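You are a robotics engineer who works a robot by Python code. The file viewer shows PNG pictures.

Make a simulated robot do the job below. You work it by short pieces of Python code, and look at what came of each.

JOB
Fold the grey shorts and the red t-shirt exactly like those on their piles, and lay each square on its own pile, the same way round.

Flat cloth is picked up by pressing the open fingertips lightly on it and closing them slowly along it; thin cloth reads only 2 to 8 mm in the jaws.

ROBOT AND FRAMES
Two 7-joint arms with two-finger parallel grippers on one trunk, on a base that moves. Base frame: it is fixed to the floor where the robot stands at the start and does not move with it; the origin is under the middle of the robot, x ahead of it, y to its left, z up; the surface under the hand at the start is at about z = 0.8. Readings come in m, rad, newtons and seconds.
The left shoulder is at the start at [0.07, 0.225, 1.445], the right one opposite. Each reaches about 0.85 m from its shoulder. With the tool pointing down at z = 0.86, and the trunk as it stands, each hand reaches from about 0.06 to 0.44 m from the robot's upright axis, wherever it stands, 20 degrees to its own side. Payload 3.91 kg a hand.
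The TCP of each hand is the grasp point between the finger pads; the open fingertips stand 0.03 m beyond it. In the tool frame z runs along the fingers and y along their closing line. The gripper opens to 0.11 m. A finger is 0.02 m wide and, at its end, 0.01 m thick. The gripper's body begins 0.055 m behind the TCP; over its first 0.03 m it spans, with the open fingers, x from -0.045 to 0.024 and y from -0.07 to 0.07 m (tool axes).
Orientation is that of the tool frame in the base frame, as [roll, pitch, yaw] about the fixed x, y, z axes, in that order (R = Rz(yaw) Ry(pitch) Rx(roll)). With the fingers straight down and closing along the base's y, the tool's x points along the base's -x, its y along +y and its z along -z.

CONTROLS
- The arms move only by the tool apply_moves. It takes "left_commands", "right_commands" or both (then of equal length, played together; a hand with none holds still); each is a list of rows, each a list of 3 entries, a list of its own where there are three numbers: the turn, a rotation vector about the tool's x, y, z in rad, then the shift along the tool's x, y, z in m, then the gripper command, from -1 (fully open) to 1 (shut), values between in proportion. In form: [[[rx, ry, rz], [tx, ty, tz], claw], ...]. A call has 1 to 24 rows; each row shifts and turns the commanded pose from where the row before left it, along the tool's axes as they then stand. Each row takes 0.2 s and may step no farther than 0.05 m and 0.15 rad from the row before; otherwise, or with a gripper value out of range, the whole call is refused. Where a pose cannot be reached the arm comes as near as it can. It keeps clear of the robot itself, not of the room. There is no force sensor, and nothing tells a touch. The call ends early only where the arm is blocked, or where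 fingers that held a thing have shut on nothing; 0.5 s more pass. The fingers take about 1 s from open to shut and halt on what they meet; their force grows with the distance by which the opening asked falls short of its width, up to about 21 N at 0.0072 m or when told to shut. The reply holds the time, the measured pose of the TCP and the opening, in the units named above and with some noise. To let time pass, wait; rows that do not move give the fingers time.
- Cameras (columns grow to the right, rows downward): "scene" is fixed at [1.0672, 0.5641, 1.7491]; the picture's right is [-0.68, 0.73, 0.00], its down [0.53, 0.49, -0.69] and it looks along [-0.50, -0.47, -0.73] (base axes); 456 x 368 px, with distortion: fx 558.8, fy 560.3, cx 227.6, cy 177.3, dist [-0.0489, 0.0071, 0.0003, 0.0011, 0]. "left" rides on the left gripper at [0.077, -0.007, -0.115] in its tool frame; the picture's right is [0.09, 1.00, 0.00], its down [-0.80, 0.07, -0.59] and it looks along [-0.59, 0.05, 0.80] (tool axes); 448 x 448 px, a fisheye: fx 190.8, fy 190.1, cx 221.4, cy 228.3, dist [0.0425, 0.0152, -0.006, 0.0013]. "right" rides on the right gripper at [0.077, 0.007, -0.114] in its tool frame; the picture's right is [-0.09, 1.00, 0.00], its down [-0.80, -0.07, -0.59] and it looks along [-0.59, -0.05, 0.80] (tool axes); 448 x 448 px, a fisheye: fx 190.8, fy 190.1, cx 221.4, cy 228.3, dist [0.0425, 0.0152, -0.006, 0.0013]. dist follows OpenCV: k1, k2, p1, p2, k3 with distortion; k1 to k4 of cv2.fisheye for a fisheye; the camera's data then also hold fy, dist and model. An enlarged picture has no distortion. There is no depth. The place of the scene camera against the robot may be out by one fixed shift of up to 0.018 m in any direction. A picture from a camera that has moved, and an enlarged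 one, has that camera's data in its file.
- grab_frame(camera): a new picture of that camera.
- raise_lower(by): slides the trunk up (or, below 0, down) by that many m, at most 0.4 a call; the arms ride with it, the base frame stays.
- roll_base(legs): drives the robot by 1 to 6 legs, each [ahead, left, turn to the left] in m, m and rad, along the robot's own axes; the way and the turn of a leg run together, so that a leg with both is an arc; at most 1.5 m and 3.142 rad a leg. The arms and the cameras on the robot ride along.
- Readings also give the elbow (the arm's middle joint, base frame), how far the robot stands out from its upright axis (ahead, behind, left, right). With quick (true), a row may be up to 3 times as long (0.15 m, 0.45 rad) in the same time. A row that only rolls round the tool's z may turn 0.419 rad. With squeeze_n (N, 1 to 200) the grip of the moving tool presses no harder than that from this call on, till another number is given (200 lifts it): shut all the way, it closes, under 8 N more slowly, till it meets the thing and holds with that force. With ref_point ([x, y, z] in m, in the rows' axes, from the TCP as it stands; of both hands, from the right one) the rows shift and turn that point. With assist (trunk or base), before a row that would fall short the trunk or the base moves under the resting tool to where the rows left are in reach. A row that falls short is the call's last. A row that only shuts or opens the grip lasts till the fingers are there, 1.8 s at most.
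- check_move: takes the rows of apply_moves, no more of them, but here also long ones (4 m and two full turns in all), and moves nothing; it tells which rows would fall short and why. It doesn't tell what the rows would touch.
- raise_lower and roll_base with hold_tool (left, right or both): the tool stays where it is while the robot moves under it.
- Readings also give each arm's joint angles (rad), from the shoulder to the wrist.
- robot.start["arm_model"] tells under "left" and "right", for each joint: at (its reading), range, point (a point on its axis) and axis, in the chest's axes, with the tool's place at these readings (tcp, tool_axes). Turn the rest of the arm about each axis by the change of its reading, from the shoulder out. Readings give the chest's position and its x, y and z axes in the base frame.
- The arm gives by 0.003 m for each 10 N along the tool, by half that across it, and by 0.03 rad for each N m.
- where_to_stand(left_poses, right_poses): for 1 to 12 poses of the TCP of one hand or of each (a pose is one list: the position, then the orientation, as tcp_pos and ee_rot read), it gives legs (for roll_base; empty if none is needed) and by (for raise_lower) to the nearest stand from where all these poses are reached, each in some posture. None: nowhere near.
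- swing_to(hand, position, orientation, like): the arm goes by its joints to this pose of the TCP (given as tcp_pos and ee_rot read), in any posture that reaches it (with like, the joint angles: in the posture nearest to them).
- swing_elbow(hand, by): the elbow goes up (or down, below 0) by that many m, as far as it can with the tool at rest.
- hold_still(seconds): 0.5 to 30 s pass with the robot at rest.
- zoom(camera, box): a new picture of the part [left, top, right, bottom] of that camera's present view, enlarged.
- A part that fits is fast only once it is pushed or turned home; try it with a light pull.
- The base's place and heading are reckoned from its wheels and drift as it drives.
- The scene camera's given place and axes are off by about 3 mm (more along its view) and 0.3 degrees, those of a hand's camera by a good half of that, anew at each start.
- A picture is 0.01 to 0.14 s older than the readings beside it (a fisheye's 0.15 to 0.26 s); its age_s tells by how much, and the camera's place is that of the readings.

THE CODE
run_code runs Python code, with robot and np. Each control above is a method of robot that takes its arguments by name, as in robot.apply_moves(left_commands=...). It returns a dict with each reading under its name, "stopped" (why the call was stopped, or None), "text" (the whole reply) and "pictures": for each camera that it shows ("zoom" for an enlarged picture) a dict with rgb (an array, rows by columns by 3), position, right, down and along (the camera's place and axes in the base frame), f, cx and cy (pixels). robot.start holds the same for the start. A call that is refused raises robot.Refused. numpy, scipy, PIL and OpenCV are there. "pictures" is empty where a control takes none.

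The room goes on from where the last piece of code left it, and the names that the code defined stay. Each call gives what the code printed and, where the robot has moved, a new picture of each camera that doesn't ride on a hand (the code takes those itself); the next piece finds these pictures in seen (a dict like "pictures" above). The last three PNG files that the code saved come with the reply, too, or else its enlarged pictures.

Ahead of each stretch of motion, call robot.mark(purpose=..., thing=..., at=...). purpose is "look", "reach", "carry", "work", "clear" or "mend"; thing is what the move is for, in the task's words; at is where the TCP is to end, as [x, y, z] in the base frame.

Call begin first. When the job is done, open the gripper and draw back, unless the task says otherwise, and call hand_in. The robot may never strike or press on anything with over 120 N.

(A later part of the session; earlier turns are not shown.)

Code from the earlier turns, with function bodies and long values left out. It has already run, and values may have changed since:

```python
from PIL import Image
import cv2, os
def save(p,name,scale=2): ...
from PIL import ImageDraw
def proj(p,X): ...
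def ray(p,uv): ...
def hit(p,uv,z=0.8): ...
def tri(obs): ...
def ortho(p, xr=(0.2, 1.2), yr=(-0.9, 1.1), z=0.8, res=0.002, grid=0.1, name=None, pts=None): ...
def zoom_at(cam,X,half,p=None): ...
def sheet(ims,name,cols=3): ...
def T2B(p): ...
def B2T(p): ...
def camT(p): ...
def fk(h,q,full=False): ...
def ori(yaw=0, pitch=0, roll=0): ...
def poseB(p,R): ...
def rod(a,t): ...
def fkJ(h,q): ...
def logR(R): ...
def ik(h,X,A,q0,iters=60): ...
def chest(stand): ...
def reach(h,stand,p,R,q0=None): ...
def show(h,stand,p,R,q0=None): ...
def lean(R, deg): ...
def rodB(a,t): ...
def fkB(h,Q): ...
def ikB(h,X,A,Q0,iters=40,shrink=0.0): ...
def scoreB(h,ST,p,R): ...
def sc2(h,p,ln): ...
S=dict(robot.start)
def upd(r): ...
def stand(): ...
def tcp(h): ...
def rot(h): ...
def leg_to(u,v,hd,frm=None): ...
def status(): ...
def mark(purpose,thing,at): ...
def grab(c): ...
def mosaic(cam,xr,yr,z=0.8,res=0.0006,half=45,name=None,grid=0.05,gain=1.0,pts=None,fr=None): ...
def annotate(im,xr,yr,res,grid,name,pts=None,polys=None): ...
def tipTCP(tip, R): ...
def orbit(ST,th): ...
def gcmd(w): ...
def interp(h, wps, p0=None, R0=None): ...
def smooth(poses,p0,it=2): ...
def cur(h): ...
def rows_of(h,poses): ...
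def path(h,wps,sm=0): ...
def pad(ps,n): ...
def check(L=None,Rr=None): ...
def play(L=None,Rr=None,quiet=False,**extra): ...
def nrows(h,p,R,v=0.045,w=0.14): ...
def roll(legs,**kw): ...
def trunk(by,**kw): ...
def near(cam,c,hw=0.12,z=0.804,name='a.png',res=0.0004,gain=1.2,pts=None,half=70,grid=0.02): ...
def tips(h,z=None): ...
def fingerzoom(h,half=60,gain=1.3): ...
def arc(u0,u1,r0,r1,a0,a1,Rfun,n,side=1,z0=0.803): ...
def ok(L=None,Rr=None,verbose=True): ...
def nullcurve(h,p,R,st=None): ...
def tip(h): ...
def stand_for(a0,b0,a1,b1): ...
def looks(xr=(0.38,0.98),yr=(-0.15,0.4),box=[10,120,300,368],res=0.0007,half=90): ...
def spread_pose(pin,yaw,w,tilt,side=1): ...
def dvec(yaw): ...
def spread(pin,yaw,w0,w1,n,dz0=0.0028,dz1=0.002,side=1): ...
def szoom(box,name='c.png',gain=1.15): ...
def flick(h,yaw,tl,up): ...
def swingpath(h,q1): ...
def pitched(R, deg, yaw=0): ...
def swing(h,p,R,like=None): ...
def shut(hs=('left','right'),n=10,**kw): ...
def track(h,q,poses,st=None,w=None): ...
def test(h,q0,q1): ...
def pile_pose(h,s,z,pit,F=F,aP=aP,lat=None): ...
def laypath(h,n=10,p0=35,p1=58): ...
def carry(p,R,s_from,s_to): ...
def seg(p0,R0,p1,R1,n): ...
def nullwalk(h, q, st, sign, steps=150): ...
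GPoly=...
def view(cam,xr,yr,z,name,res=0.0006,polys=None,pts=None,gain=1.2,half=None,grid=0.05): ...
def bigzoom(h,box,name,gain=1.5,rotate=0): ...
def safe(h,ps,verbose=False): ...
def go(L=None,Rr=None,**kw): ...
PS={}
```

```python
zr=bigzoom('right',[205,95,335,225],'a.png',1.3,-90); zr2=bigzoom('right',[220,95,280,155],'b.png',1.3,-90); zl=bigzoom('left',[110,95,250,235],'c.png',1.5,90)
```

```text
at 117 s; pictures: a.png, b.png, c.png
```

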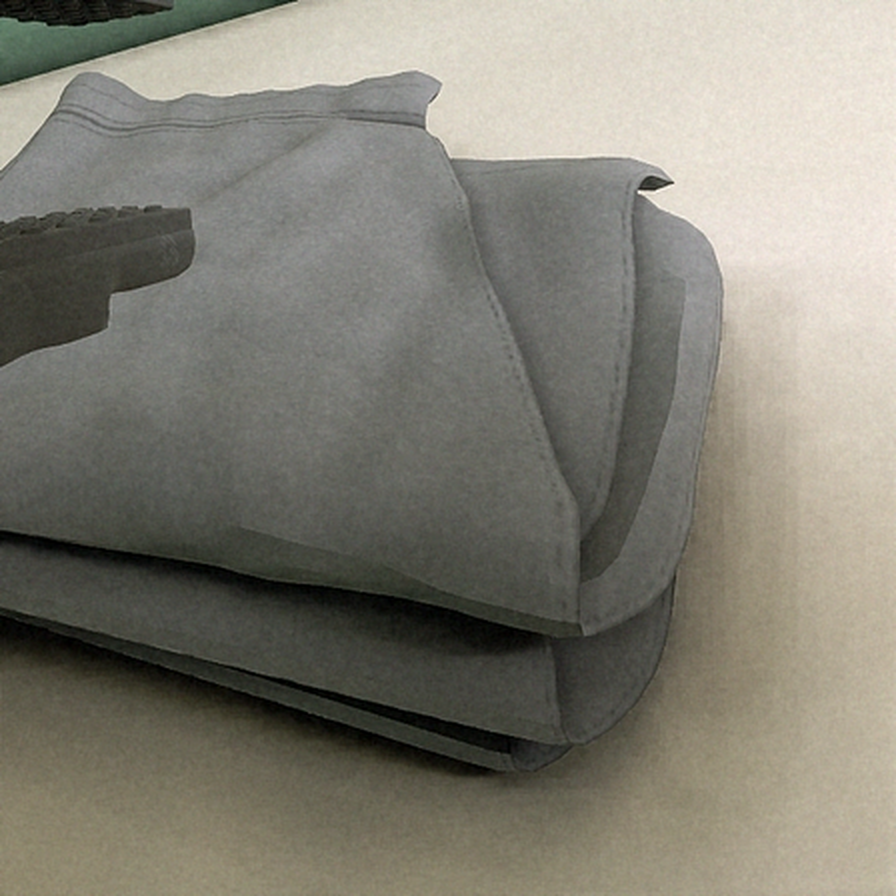

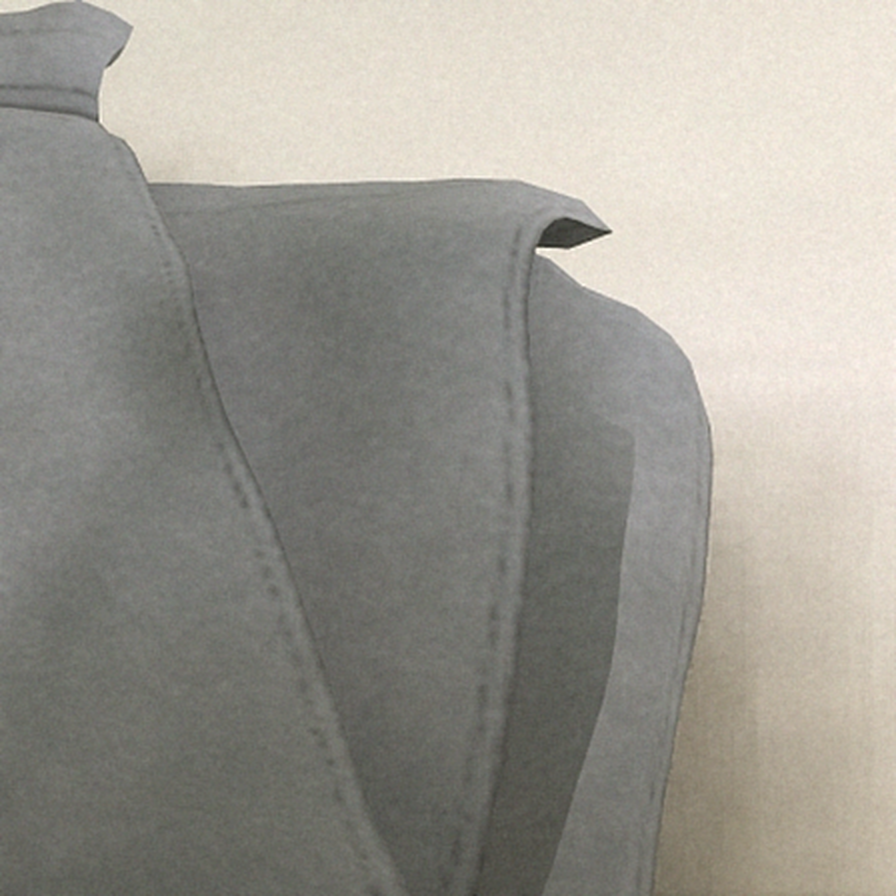

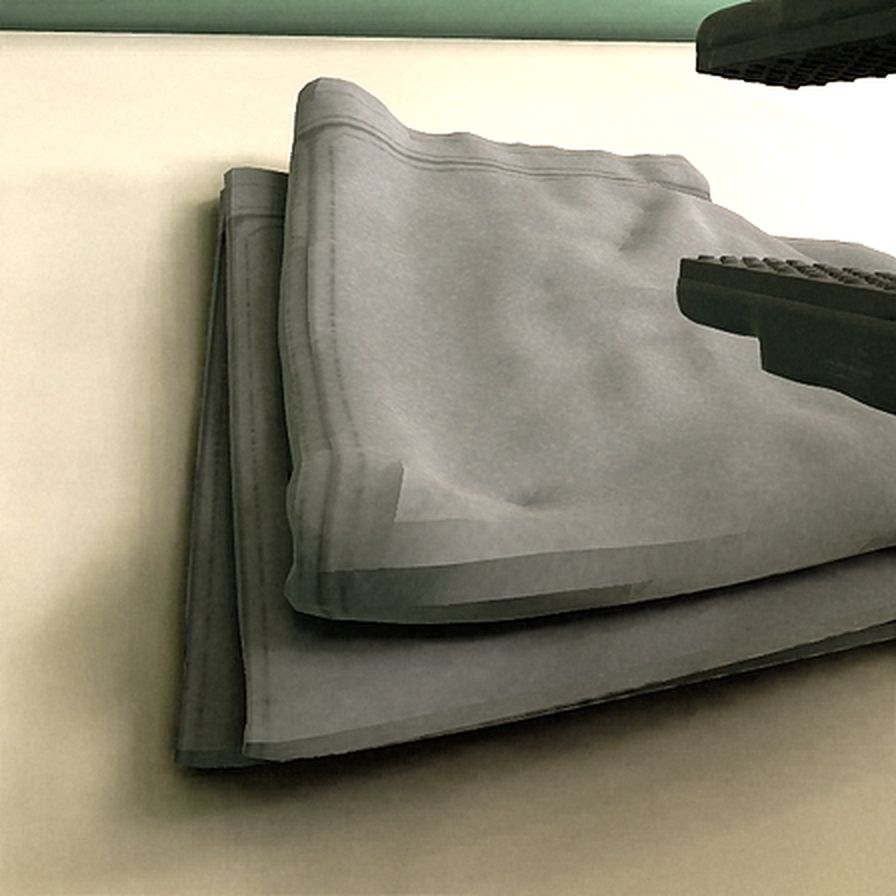

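```python
mark('reach','red t-shirt',[0.52,-0.17,0.9])
r=roll([leg_to(0.08,-0.05,-5)]); status()
sheet([grab('left')['rgb'],grab('right')['rgb']],'a.png')
_=szoom([90,90,200,180],'c.png',1.35)
```

```text
t 122.5 stand [ 0.085 -0.046 -5.178  1.441]
  left [0.5    0.2319 1.0146] z [ 0.83 -0.24 -0.5 ] y [ 0.48 -0.14  0.86] open 0.0302 q [-0.58 -0.12  0.59  2.   -0.8  -0.29 -1.49] elb [0.03 0.16 1.18]
  right [0.4503 0.0616 1.0138] z [ 0.83 -0.24 -0.5 ] y [-0.48  0.14 -0.86] open 0.0302 q [ 0.8  -0.18 -1.93  1.4  -0.38 -1.82  0.85] elb [ 0.35 -0.22  1.23]
at 123 s; pictures: scene, a.png, c.png
```

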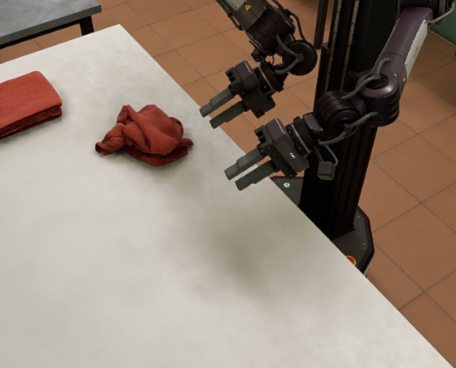

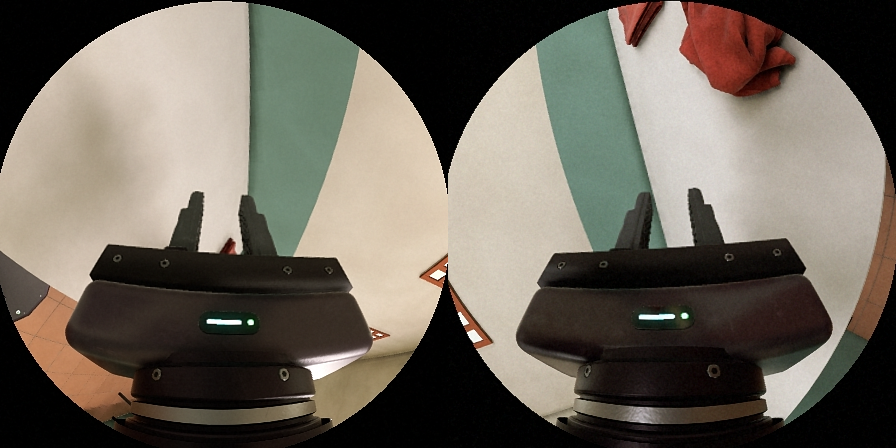

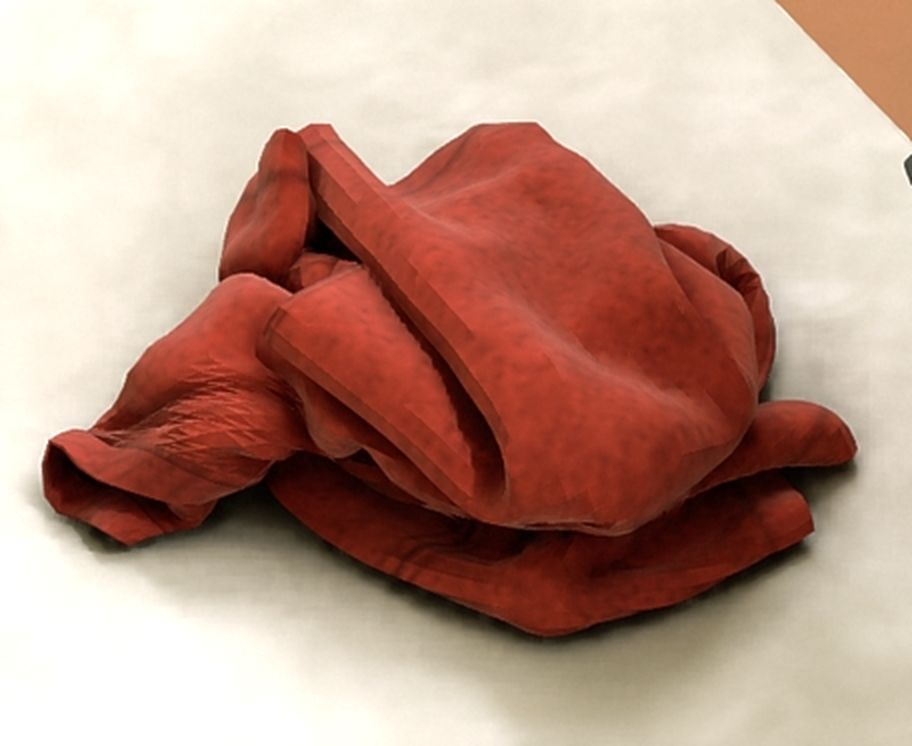

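```python
def tipcorners(h):
    R=rot(h); p=tcp(h)+0.03*R[:,2]; w=S[h+'_opening']/2
    return [p+R[:,1]*w*s+R[:,0]*0.01*t for s in (1,-1) for t in (1,-1)]
def overlay(p,pts,name,scale=2,gain=1.3,lines=None):
    im=Image.fromarray(np.clip(p['rgb']*gain,0,255).astype(np.uint8)); im=im.resize((im.width*scale,im.height*scale),Image.LANCZOS); D=ImageDraw.Draw(im)
    for i,X in enumerate(pts):
        u,v=(proj(p,X)+0.5)*scale-0.5; D.ellipse([u-3,v-3,u+3,v+3],outline=(0,255,0)); D.text((u+4,v-4),str(i),fill=(0,255,255))
    for ln in (lines or []):
        D.line([tuple((proj(p,X)+0.5)*scale-0.5) for X in ln],fill=(0,255,0))
    im.save(name)
zc=camT(robot.zoom(camera='scene',box=[190,90,280,200])['pictures']['zoom'])
overlay(zc,tipcorners('left')+tipcorners('right'),'c.png')
for X in tipcorners('left')+tipcorners('right'): print(np.round(X,3),np.round(proj(zc,X)*2+0.5,1))
print(zc['f'],zc['position'])
```

```text
[0.535 0.232 1.012] [386.7 645.1]
[0.529 0.213 1.012] [364.7 592.5]
[0.52  0.236 0.986] [441.1 698.1]
[0.515 0.217 0.986] [418.9 646. ]
[0.465 0.047 0.986] [242.7 237.2]
[0.471 0.066 0.986] [260.6 279.4]
[0.48  0.043 1.012] [190.8 181.4]
[0.485 0.062 1.012] [208.4 223.8]
1894.9 [0.90592941 0.79762342 1.7491    ]
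at 123 s; pictures: c.png
```

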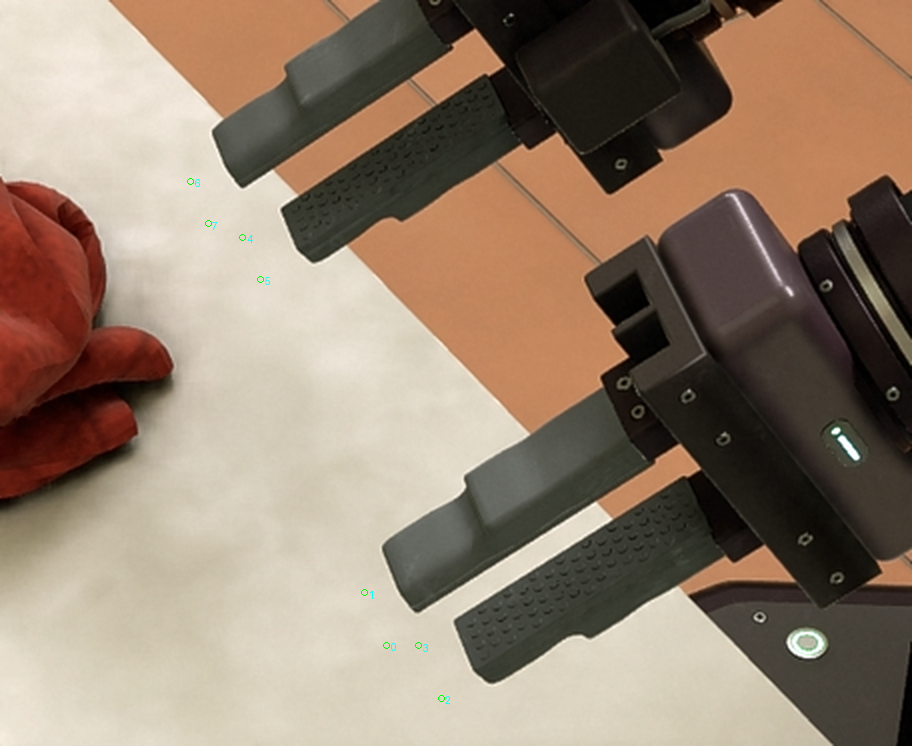

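```python
DS=np.array([0.0124,-0.0013,-0.0055])
def camS(p):
    q=camT(p); q['position']=q['position']+DS; return q
def szoom(box,name='c.png',gain=1.3,pts=[],lines=None):
    z=camS(robot.zoom(camera='scene',box=[int(b) for b in box])['pictures']['zoom']); overlay(z,pts,name,2,gain,lines); return z
R1=ori(-15,25); p1=np.array([0.62,-0.33,1.10])
n=nrows('right',p1,R1); Rr=path('right',[(p1,R1,gcmd(0.06),n)]); safe('right',Rr,True)
mark('look','red t-shirt pile',p1)
go(None,Rr); status()
save(grab('right'),'a.png')
view('right',(0.55,1.0),(-0.7,-0.25),0.85,'b.png',res=0.0005,half=70)
```

```text
right elbow vmax -0.26 zmin 1.22 q [ 0.19  0.09 -0.04  1.78 -0.18 -1.54  0.39] err 0.000
right 12 rows; max turn 0.137 step 0.036
every row is in reach
right off [ 0.001  -0.      0.0002] ang 0.004 open 0.0603
t 126.0 stand [ 0.085 -0.046 -5.178  1.441]
  left [0.5    0.2313 1.0147] z [ 0.83 -0.24 -0.5 ] y [ 0.48 -0.14  0.86] open 0.0302 q [-0.58 -0.12  0.59  2.   -0.8  -0.29 -1.49] elb [0.03 0.16 1.18]
  right [ 0.621  -0.33    1.1002] z [ 0.41 -0.11 -0.91] y [ 0.26  0.97 -0.  ] open 0.0603 q [ 0.17  0.09 -0.04  1.82 -0.13 -1.56  0.35] elb [ 0.2  -0.31  1.15]
at 126 s; pictures: scene, a.png, b.png
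```

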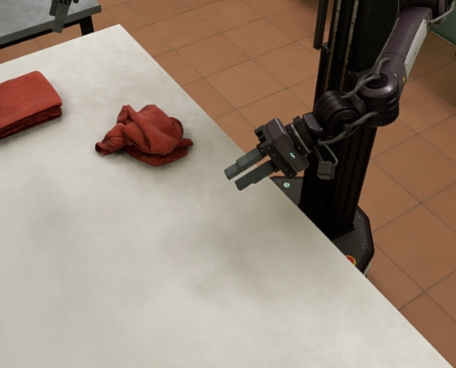

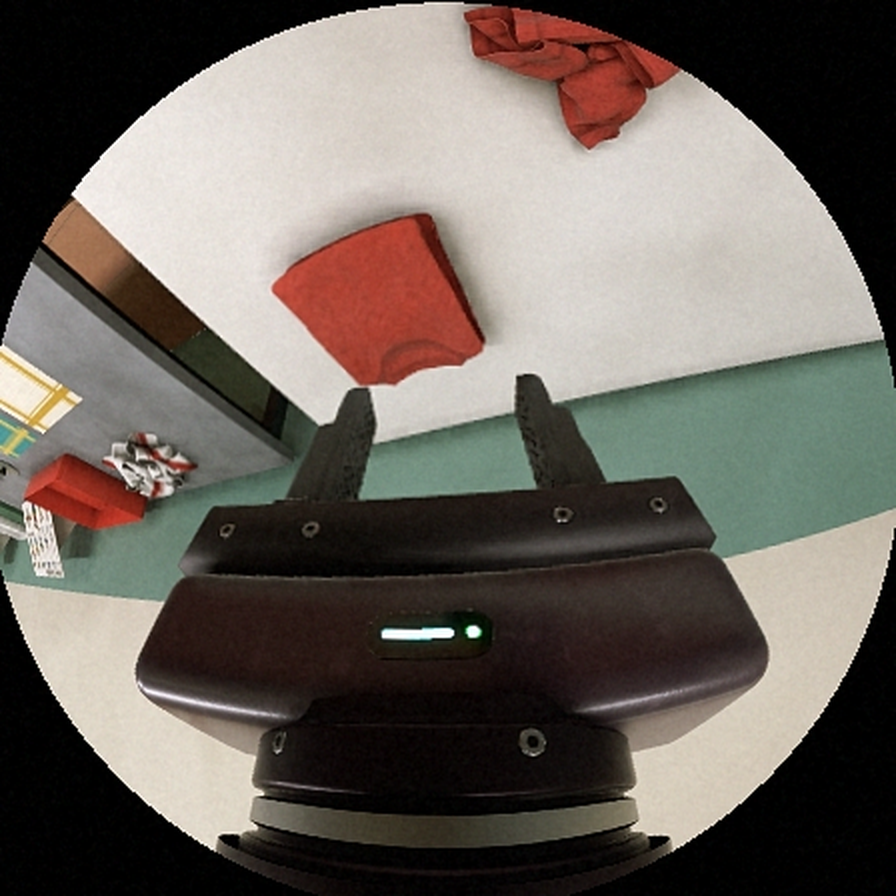

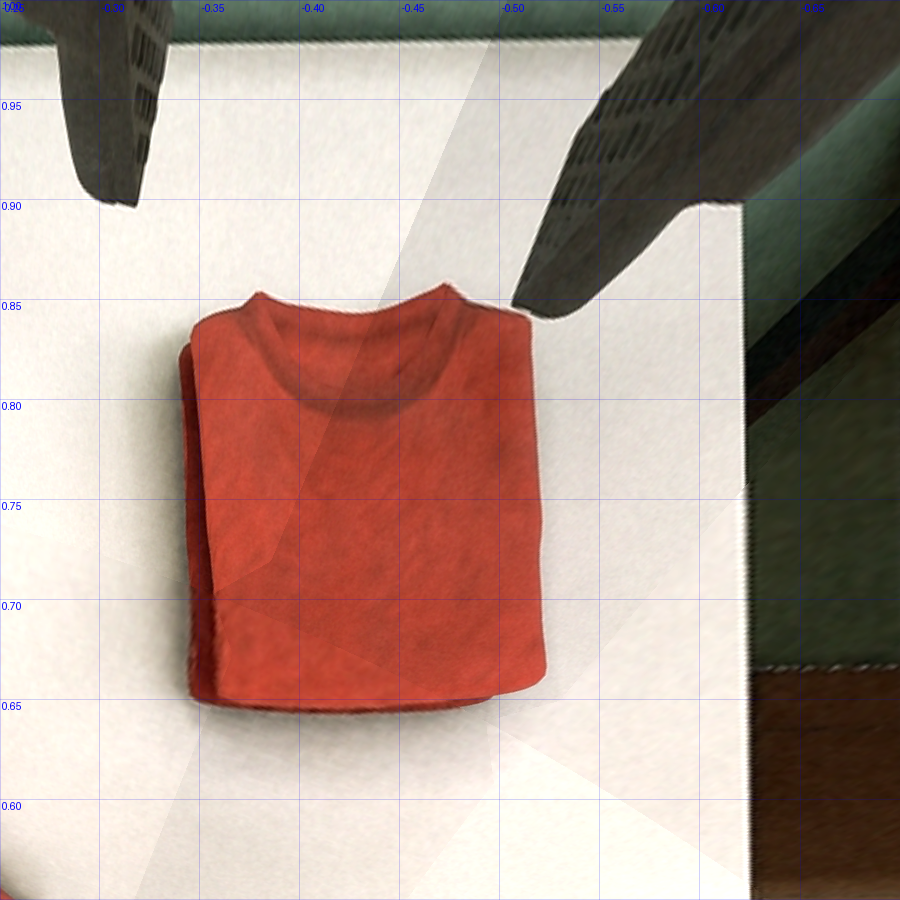

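```python
RP_r=camT(zoom_at('right',T2B([0.75,-0.43,0.85]),62)); RP_s=camS(robot.zoom(camera='scene',box=[0,62,85,145])['pictures']['zoom'])
ims=[]
for z in (0.84,0.85,0.86):
    a=ortho(RP_r,(0.6,0.9),(-0.58,-0.28),z,0.0007); b=ortho(RP_s,(0.6,0.9),(-0.58,-0.28),z,0.0007)
    ims.append((0.5*a+0.5*b).astype(np.uint8))
sheet(ims,'a.png'); 
im=Image.fromarray(np.clip((RP_r['rgb']/255.)**0.7*290,0,255).astype(np.uint8)).resize((896,896),Image.LANCZOS).rotate(180); im.save('b.png')
z=robot.zoom(camera='scene',box=[0,92,68,146])['pictures']['zoom']; Image.fromarray(np.clip((z['rgb']/255.)**0.55*290,0,255).astype(np.uint8)).resize((912,746),Image.LANCZOS).save('c.png')
```

```text
at 126 s; pictures: a.png, b.png, c.png
```

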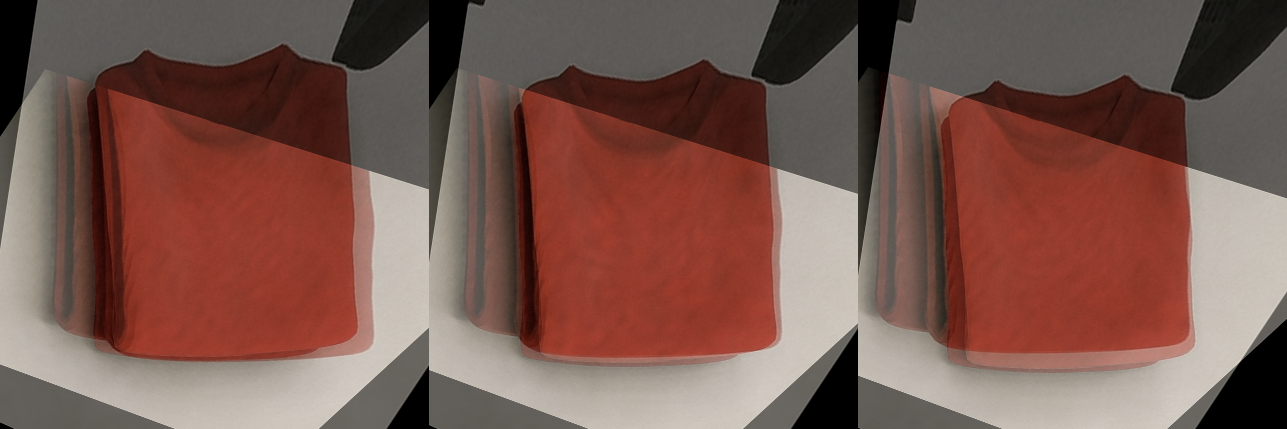

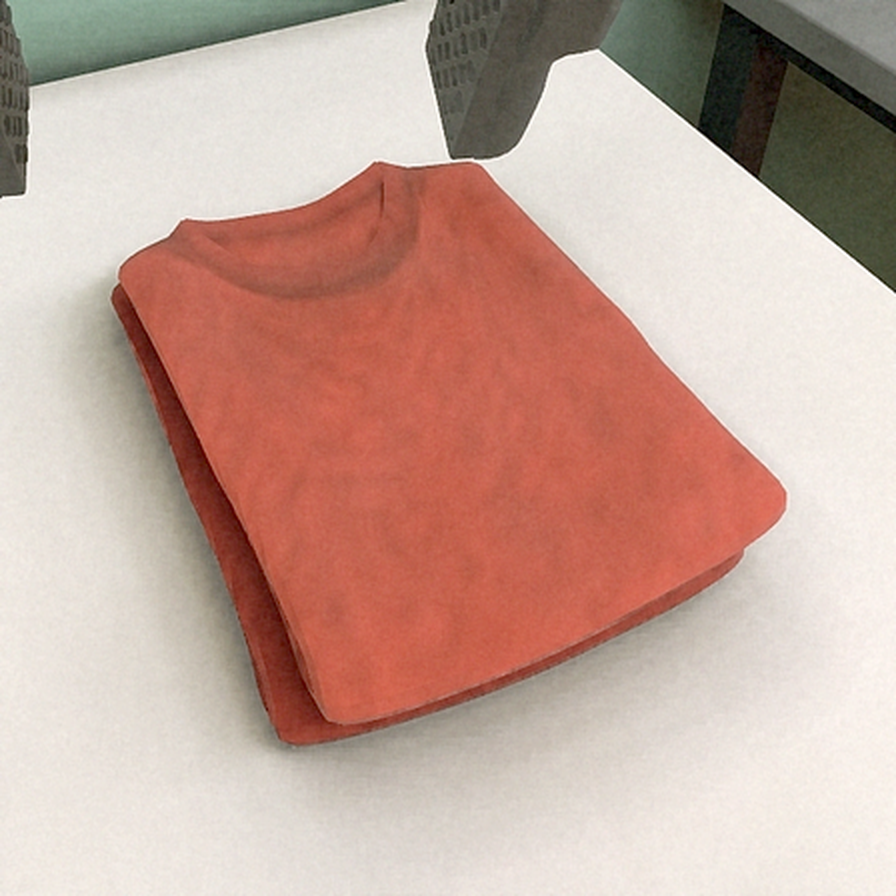

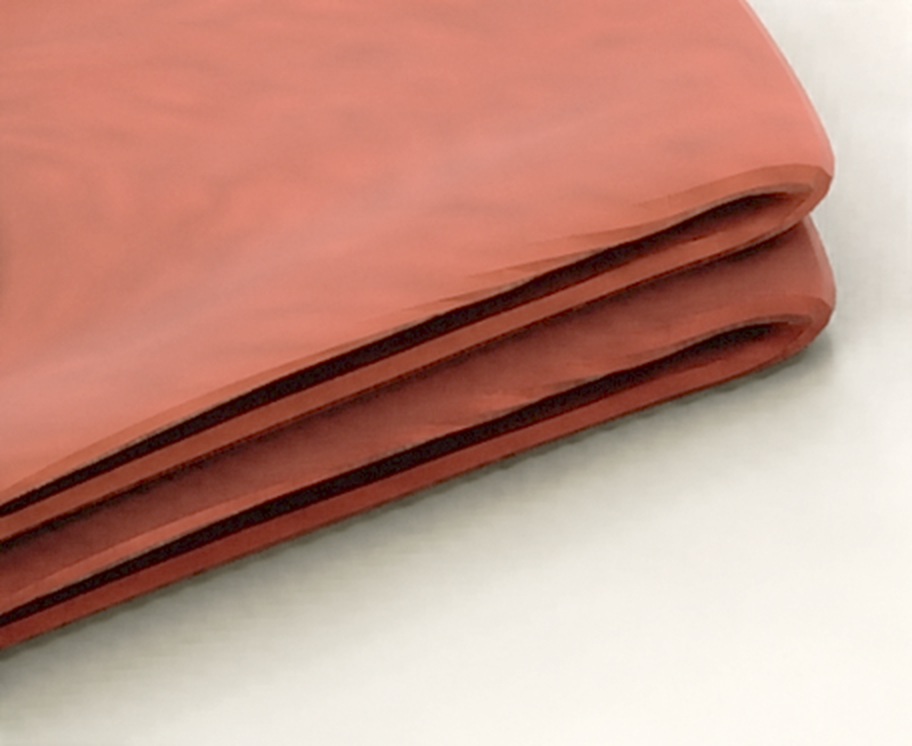

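```python
RPoly=np.array([(0.650,-0.360),(0.645,-0.43),(0.657,-0.524),(0.84,-0.515),(0.847,-0.486),(0.857,-0.473),(0.843,-0.43),(0.853,-0.38),(0.845,-0.369),(0.836,-0.346)])
R1=ori(0,0); p1=np.array([0.585,-0.19,1.0])
n=nrows('right',p1,R1); Rr=path('right',[(p1,R1,gcmd(0.07),n)]); safe('right',Rr,True)
mark('reach','red t-shirt',[0.62,-0.2,0.85])
go(None,Rr); status()
def gam(im,g=0.75,k=1.25): return np.clip((np.asarray(im)/255.)**g*255*k,0,255).astype(np.uint8)
def hview(cam,xr,yr,z,name,res=0.0004,half=50,pts=None,polys=None,grid=0.05,k=1.1):
    im,_=mosaic(cam,xr,yr,z=z,res=res,half=half,fr=camS if cam=='scene' else camT); annotate(gam(im,0.85,k),xr,yr,res,grid,name,pts,polys)
hview('right',(0.38,0.68),(-0.35,-0.02),0.84,'a.png',res=0.00035)
save(grab('right'),'b.png')
```

```text
right elbow vmax -0.26 zmin 9.00 q [ 0.28 -0.09 -0.22  1.42 -0.17 -1.71  0.32] err 0.000
right 4 rows; max turn 0.127 step 0.044
every row is in reach
right off [ 0.0007 -0.0003 -0.0001] ang 0.004 open 0.071
t 128.2 stand [ 0.085 -0.046 -5.178  1.441]
  left [0.4999 0.2319 1.0147] z [ 0.83 -0.24 -0.5 ] y [ 0.48 -0.14  0.86] open 0.0302 q [-0.58 -0.12  0.59  2.   -0.8  -0.29 -1.49] elb [0.03 0.16 1.18]
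  right [ 0.5857 -0.1903  0.9999] z [ 0. -0. -1.] y [-0.  1. -0.] open 0.071 q [ 0.25 -0.08 -0.22  1.46 -0.17 -1.72  0.31] elb [ 0.23 -0.25  1.16]
at 128 s; pictures: scene, a.png, b.png
```

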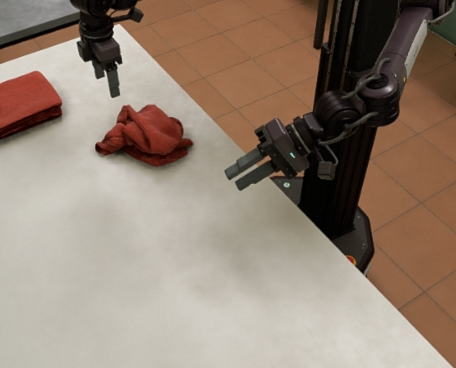

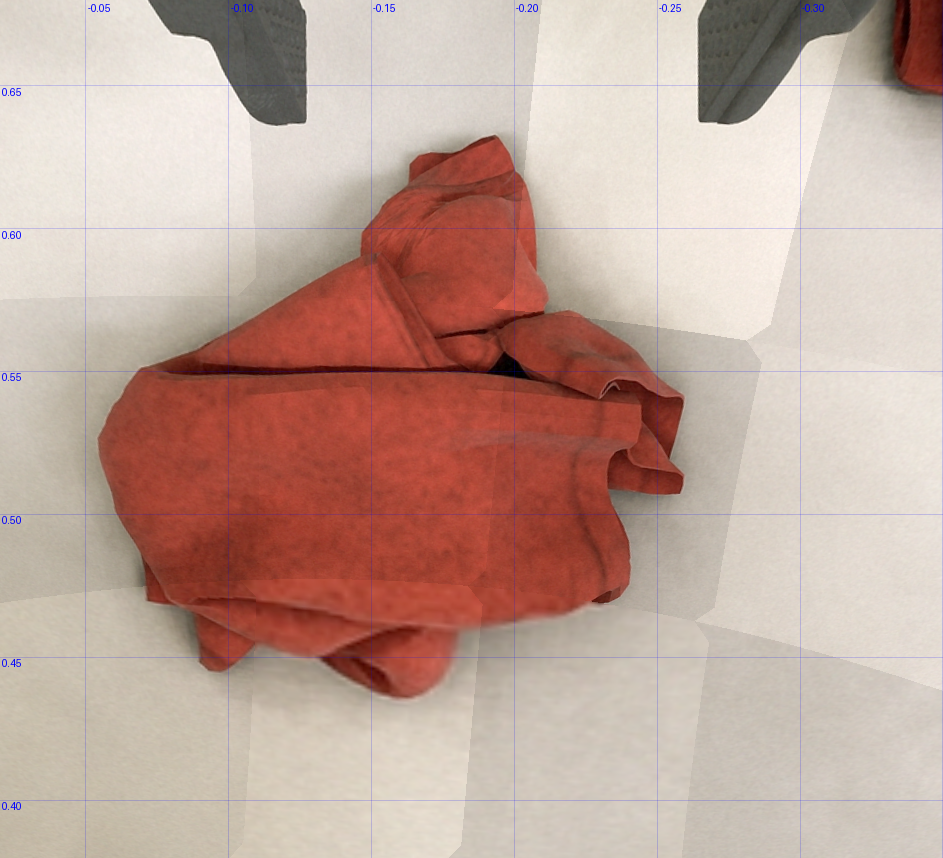

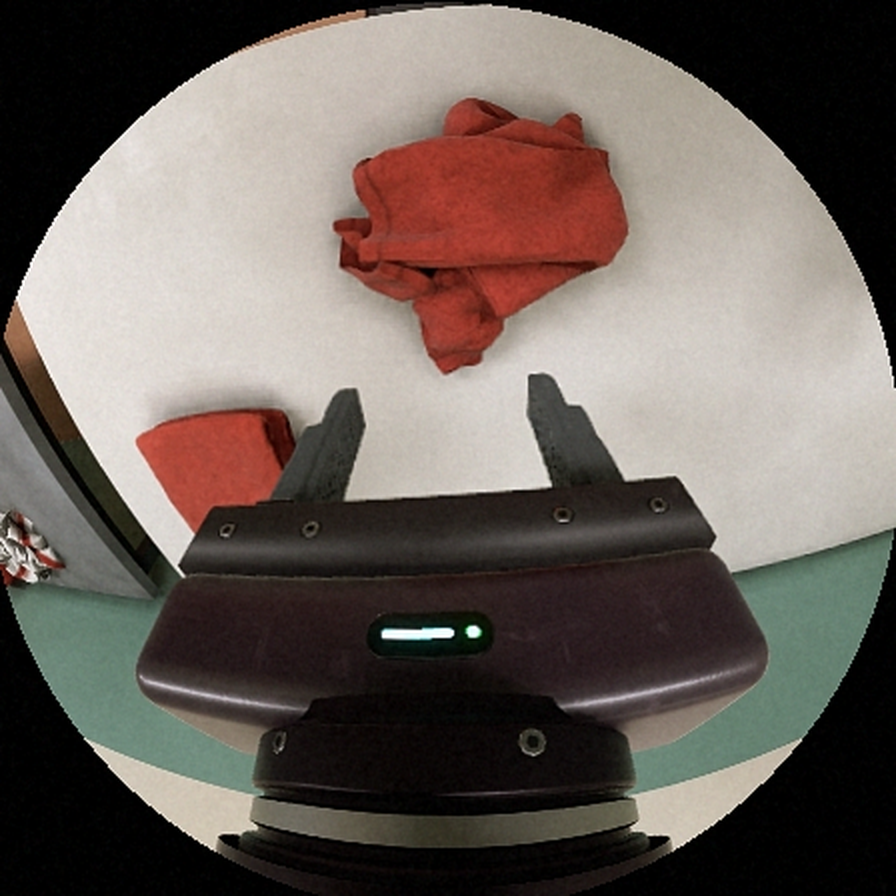

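```python
def hz(cam,X,half,name,g=0.7,k=1.15,rotate=180,pts=[]):
    p=(camS if cam=='scene' else camT)(grab(cam)); uv=proj(p,np.array(X,float)); H,W=p['rgb'].shape[:2]
    l=int(max(0,min(W-2*half,uv[0]-half))); t=int(max(0,min(H-2*half,uv[1]-half)))
    z=(camS if cam=='scene' else camT)(robot.zoom(camera=cam,box=[l,t,l+2*half,t+2*half])['pictures']['zoom'])
    z2=dict(z); z2['rgb']=gam(z['rgb'],g,k); overlay(z2,pts,name,2,1.0)
    if rotate: Image.open(name).rotate(rotate).save(name)
    return z
za=hz('right',[0.525,-0.225,0.85],32,'a.png',rotate=0); zb=hz('right',[0.57,-0.17,0.85],36,'b.png',rotate=0); zc=hz('scene',[0.535,-0.19,0.86],30,'c.png',rotate=0)
```

```text
at 128 s; pictures: a.png, b.png, c.png
```

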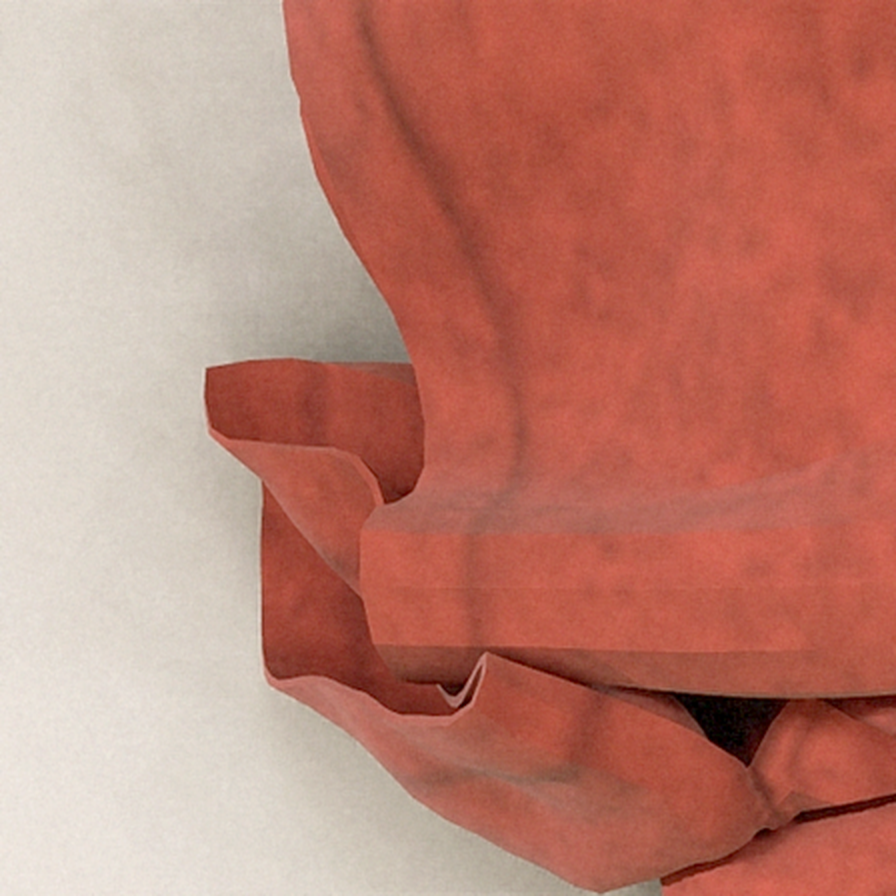

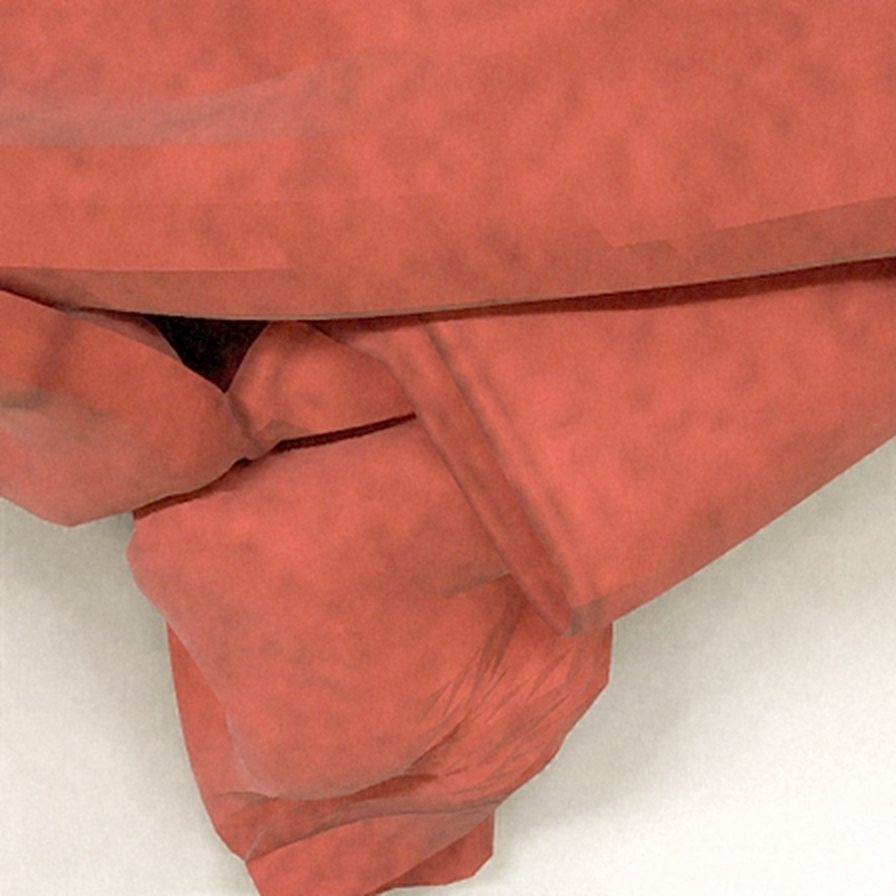

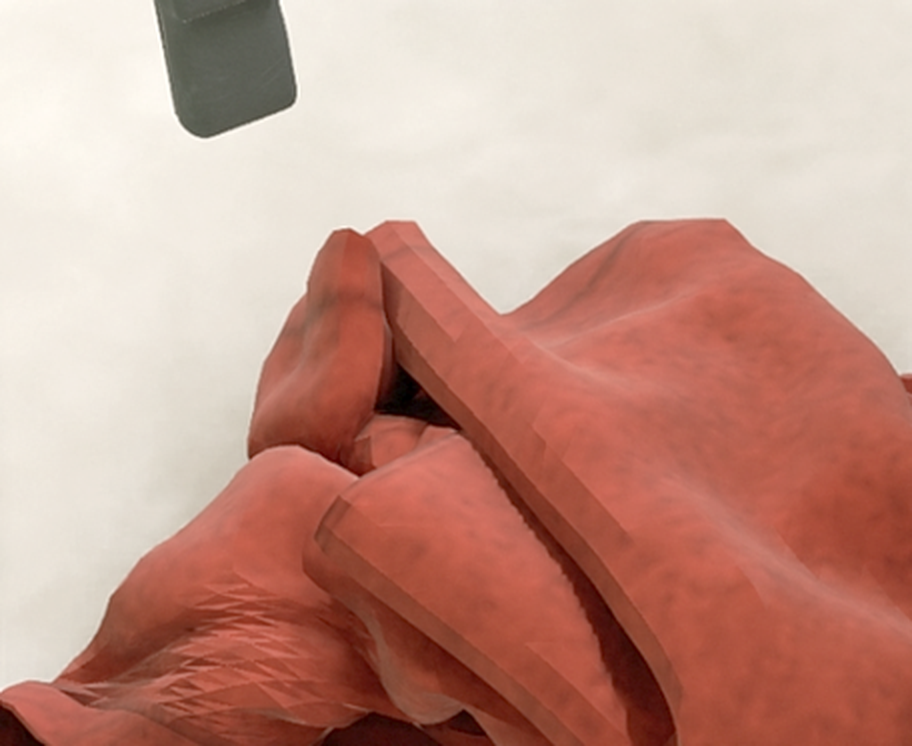

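```python
def px(uv): return (np.array(uv,float)+0.5)/2-0.5
print('peak',tri([(za,px((485,655))),(zc,px((345,230)))]))
print('ridge',tri([(za,px((362,590))),(zc,px((390,221)))]))
print('low end',tri([(za,px((605,890))),(zc,px((250,440)))]))
X=hit(za,px((500,775)),0.85); print(X)
z=hz('right',X,15,'a.png',g=1.0,k=1.4,rotate=0)
im=z['rgb'][...,0].astype(np.float32); im=cv2.GaussianBlur(im,(0,0),1.5); lo,hi=np.percentile(im[z['rgb'][...,1]<110],[2,98]); Image.fromarray(np.clip((im-lo)/(hi-lo)*255,0,255).astype(np.uint8)).resize((896,896)).save('b.png')
z2=hz('scene',X,16,'c.png',g=0.8,k=1.5,rotate=0,pts=[X])
```

```text
peak (array([ 0.538581  , -0.22465866,  0.87579401]), array([0.002, 0.002]))
ridge (array([ 0.52836142, -0.23759299,  0.86508411]), array([0.002, 0.002]))
low end (array([ 0.57060032, -0.21766578,  0.84223206]), array([0.0004, 0.0004]))
[ 0.55375597 -0.22859442  0.85      ]
at 128 s; pictures: a.png, b.png, c.png
```

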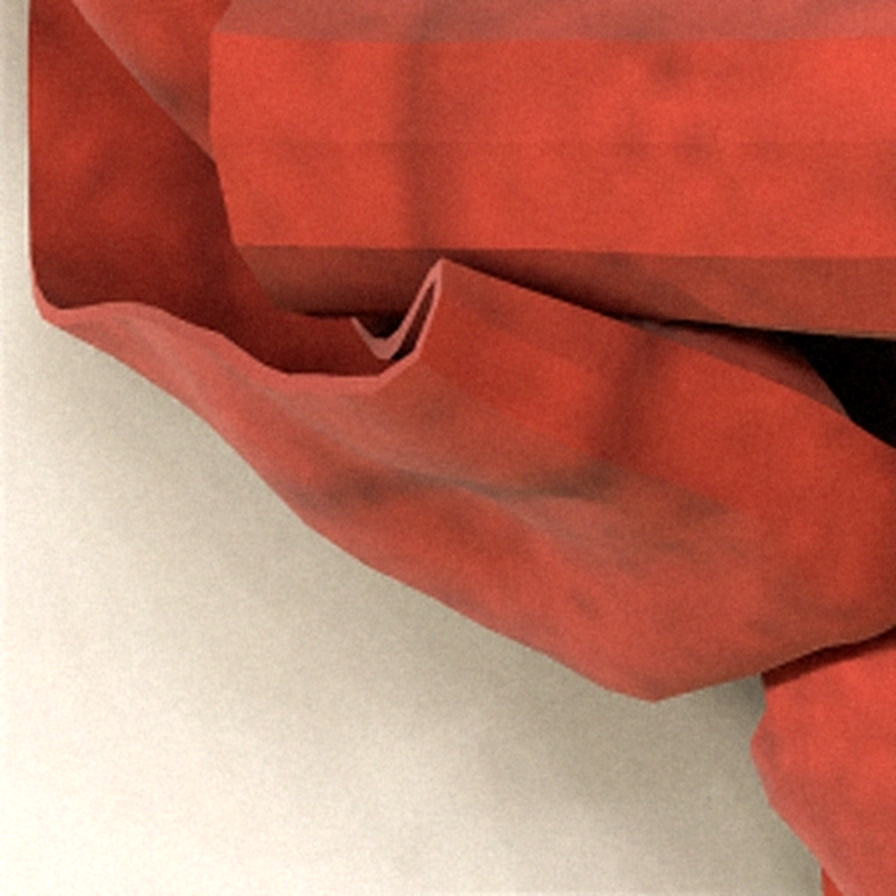

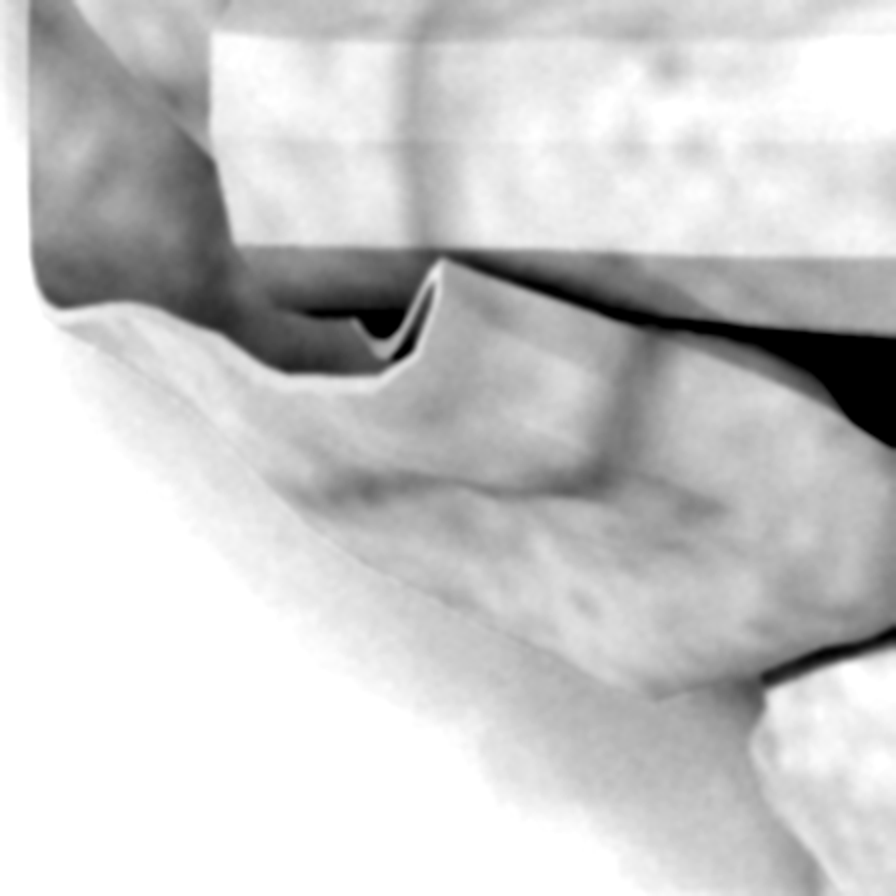

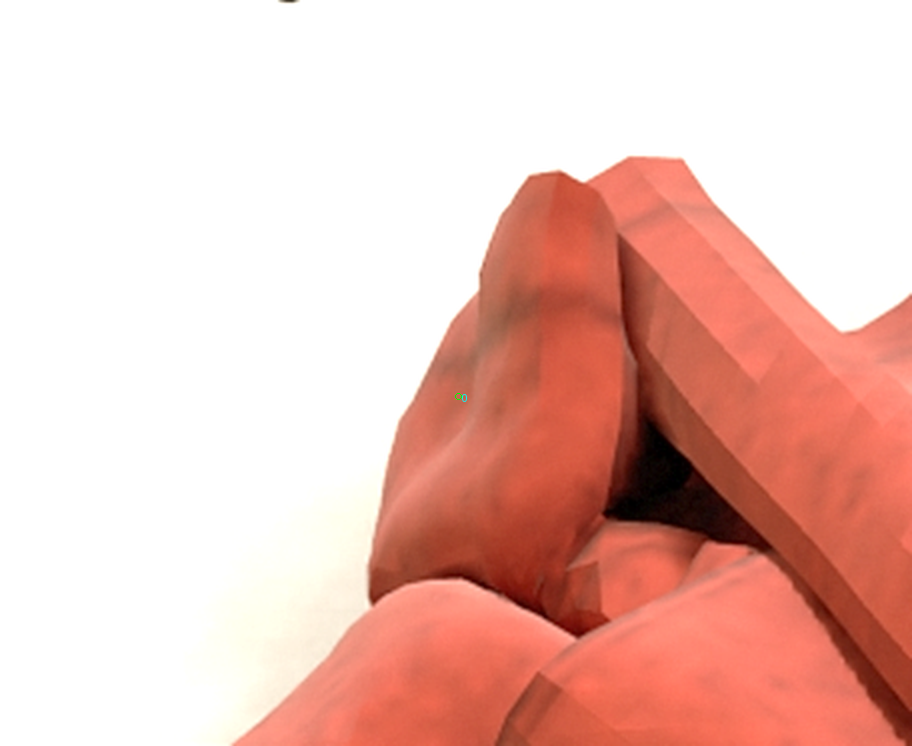

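```python
a=np.array([0.616,-0.179])
go(None,path('right',[([*a,0.90],None,gcmd(0.075),3),([*a,0.838],None,None,3)]))
sheet([fingerzoom('right',90)],'a.png')
shut(('right',),6); status()
sheet([fingerzoom('right',90)],'b.png')
```

```text
right 6 rows; max turn 0.000 step 0.035
every row is in reach
right off [ 0.0002 -0.0006 -0.0001] ang 0.004 open 0.0749
right off [0.0006 0.0001 0.0004] ang 0.006 open 0.0062
t 138.6 stand [ 0.085 -0.046 -5.178  1.441]
  left [0.4999 0.232  1.0147] z [ 0.83 -0.24 -0.5 ] y [ 0.48 -0.14  0.86] open 0.0302 q [-0.58 -0.12  0.59  2.   -0.8  -0.28 -1.49] elb [0.03 0.16 1.18]
  right [ 0.6166 -0.1789  0.8384] z [-0. -0. -1.] y [-0.  1. -0.] open 0.0062 q [ 0.51 -0.12 -0.29  0.65 -0.1  -1.16  0.3 ] elb [ 0.3  -0.25  1.19]
at 139 s; pictures: scene, a.png, b.png
```

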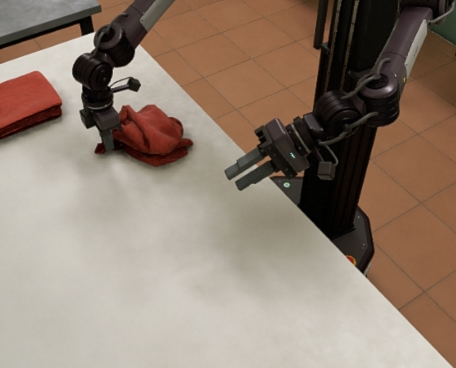

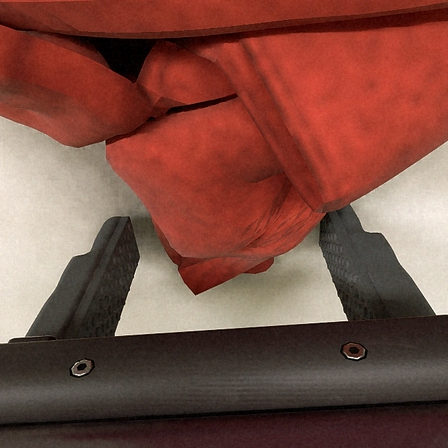

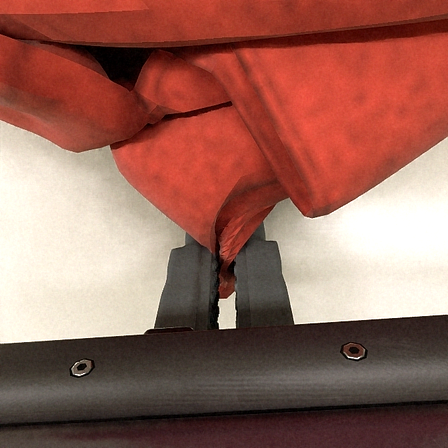

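```python
mark('work','red t-shirt',[0.62,-0.02,1.38])
Rr=path('right',[([0.61,-0.17,1.0],ori(0,22),None,5),([0.61,-0.10,1.25],ori(8,60),None,7),([0.62,-0.02,1.38],ori(20,80),None,5)],sm=2); safe('right',Rr,True)
go(None,Rr); upd(robot.hold_still(seconds=1.0)); status()
_=szoom([60,0,300,200],'c.png'); save(grab('left'),'a.png')
```

```text
right elbow vmax -0.26 zmin 1.18 q [ 0.73  0.3  -1.    2.08  0.3  -1.1   0.54] err 0.000
right 17 rows; max turn 0.097 step 0.037
every row is in reach
right off [-0.0007 -0.0011  0.0002] ang 0.004 open 0.0055
t 143.9 stand [ 0.085 -0.046 -5.178  1.441]
  left [0.4999 0.2319 1.0147] z [ 0.83 -0.24 -0.5 ] y [ 0.48 -0.14  0.86] open 0.0302 q [-0.58 -0.12  0.59  2.   -0.8  -0.29 -1.49] elb [0.03 0.16 1.18]
  right [ 0.6196 -0.0208  1.38  ] z [ 0.93  0.33 -0.17] y [-0.34  0.94 -0.  ] open 0.0055 q [ 0.77  0.35 -1.06  2.12  0.32 -1.13  0.59] elb [ 0.34 -0.38  1.24]
at 145 s; pictures: scene, c.png, a.png
```

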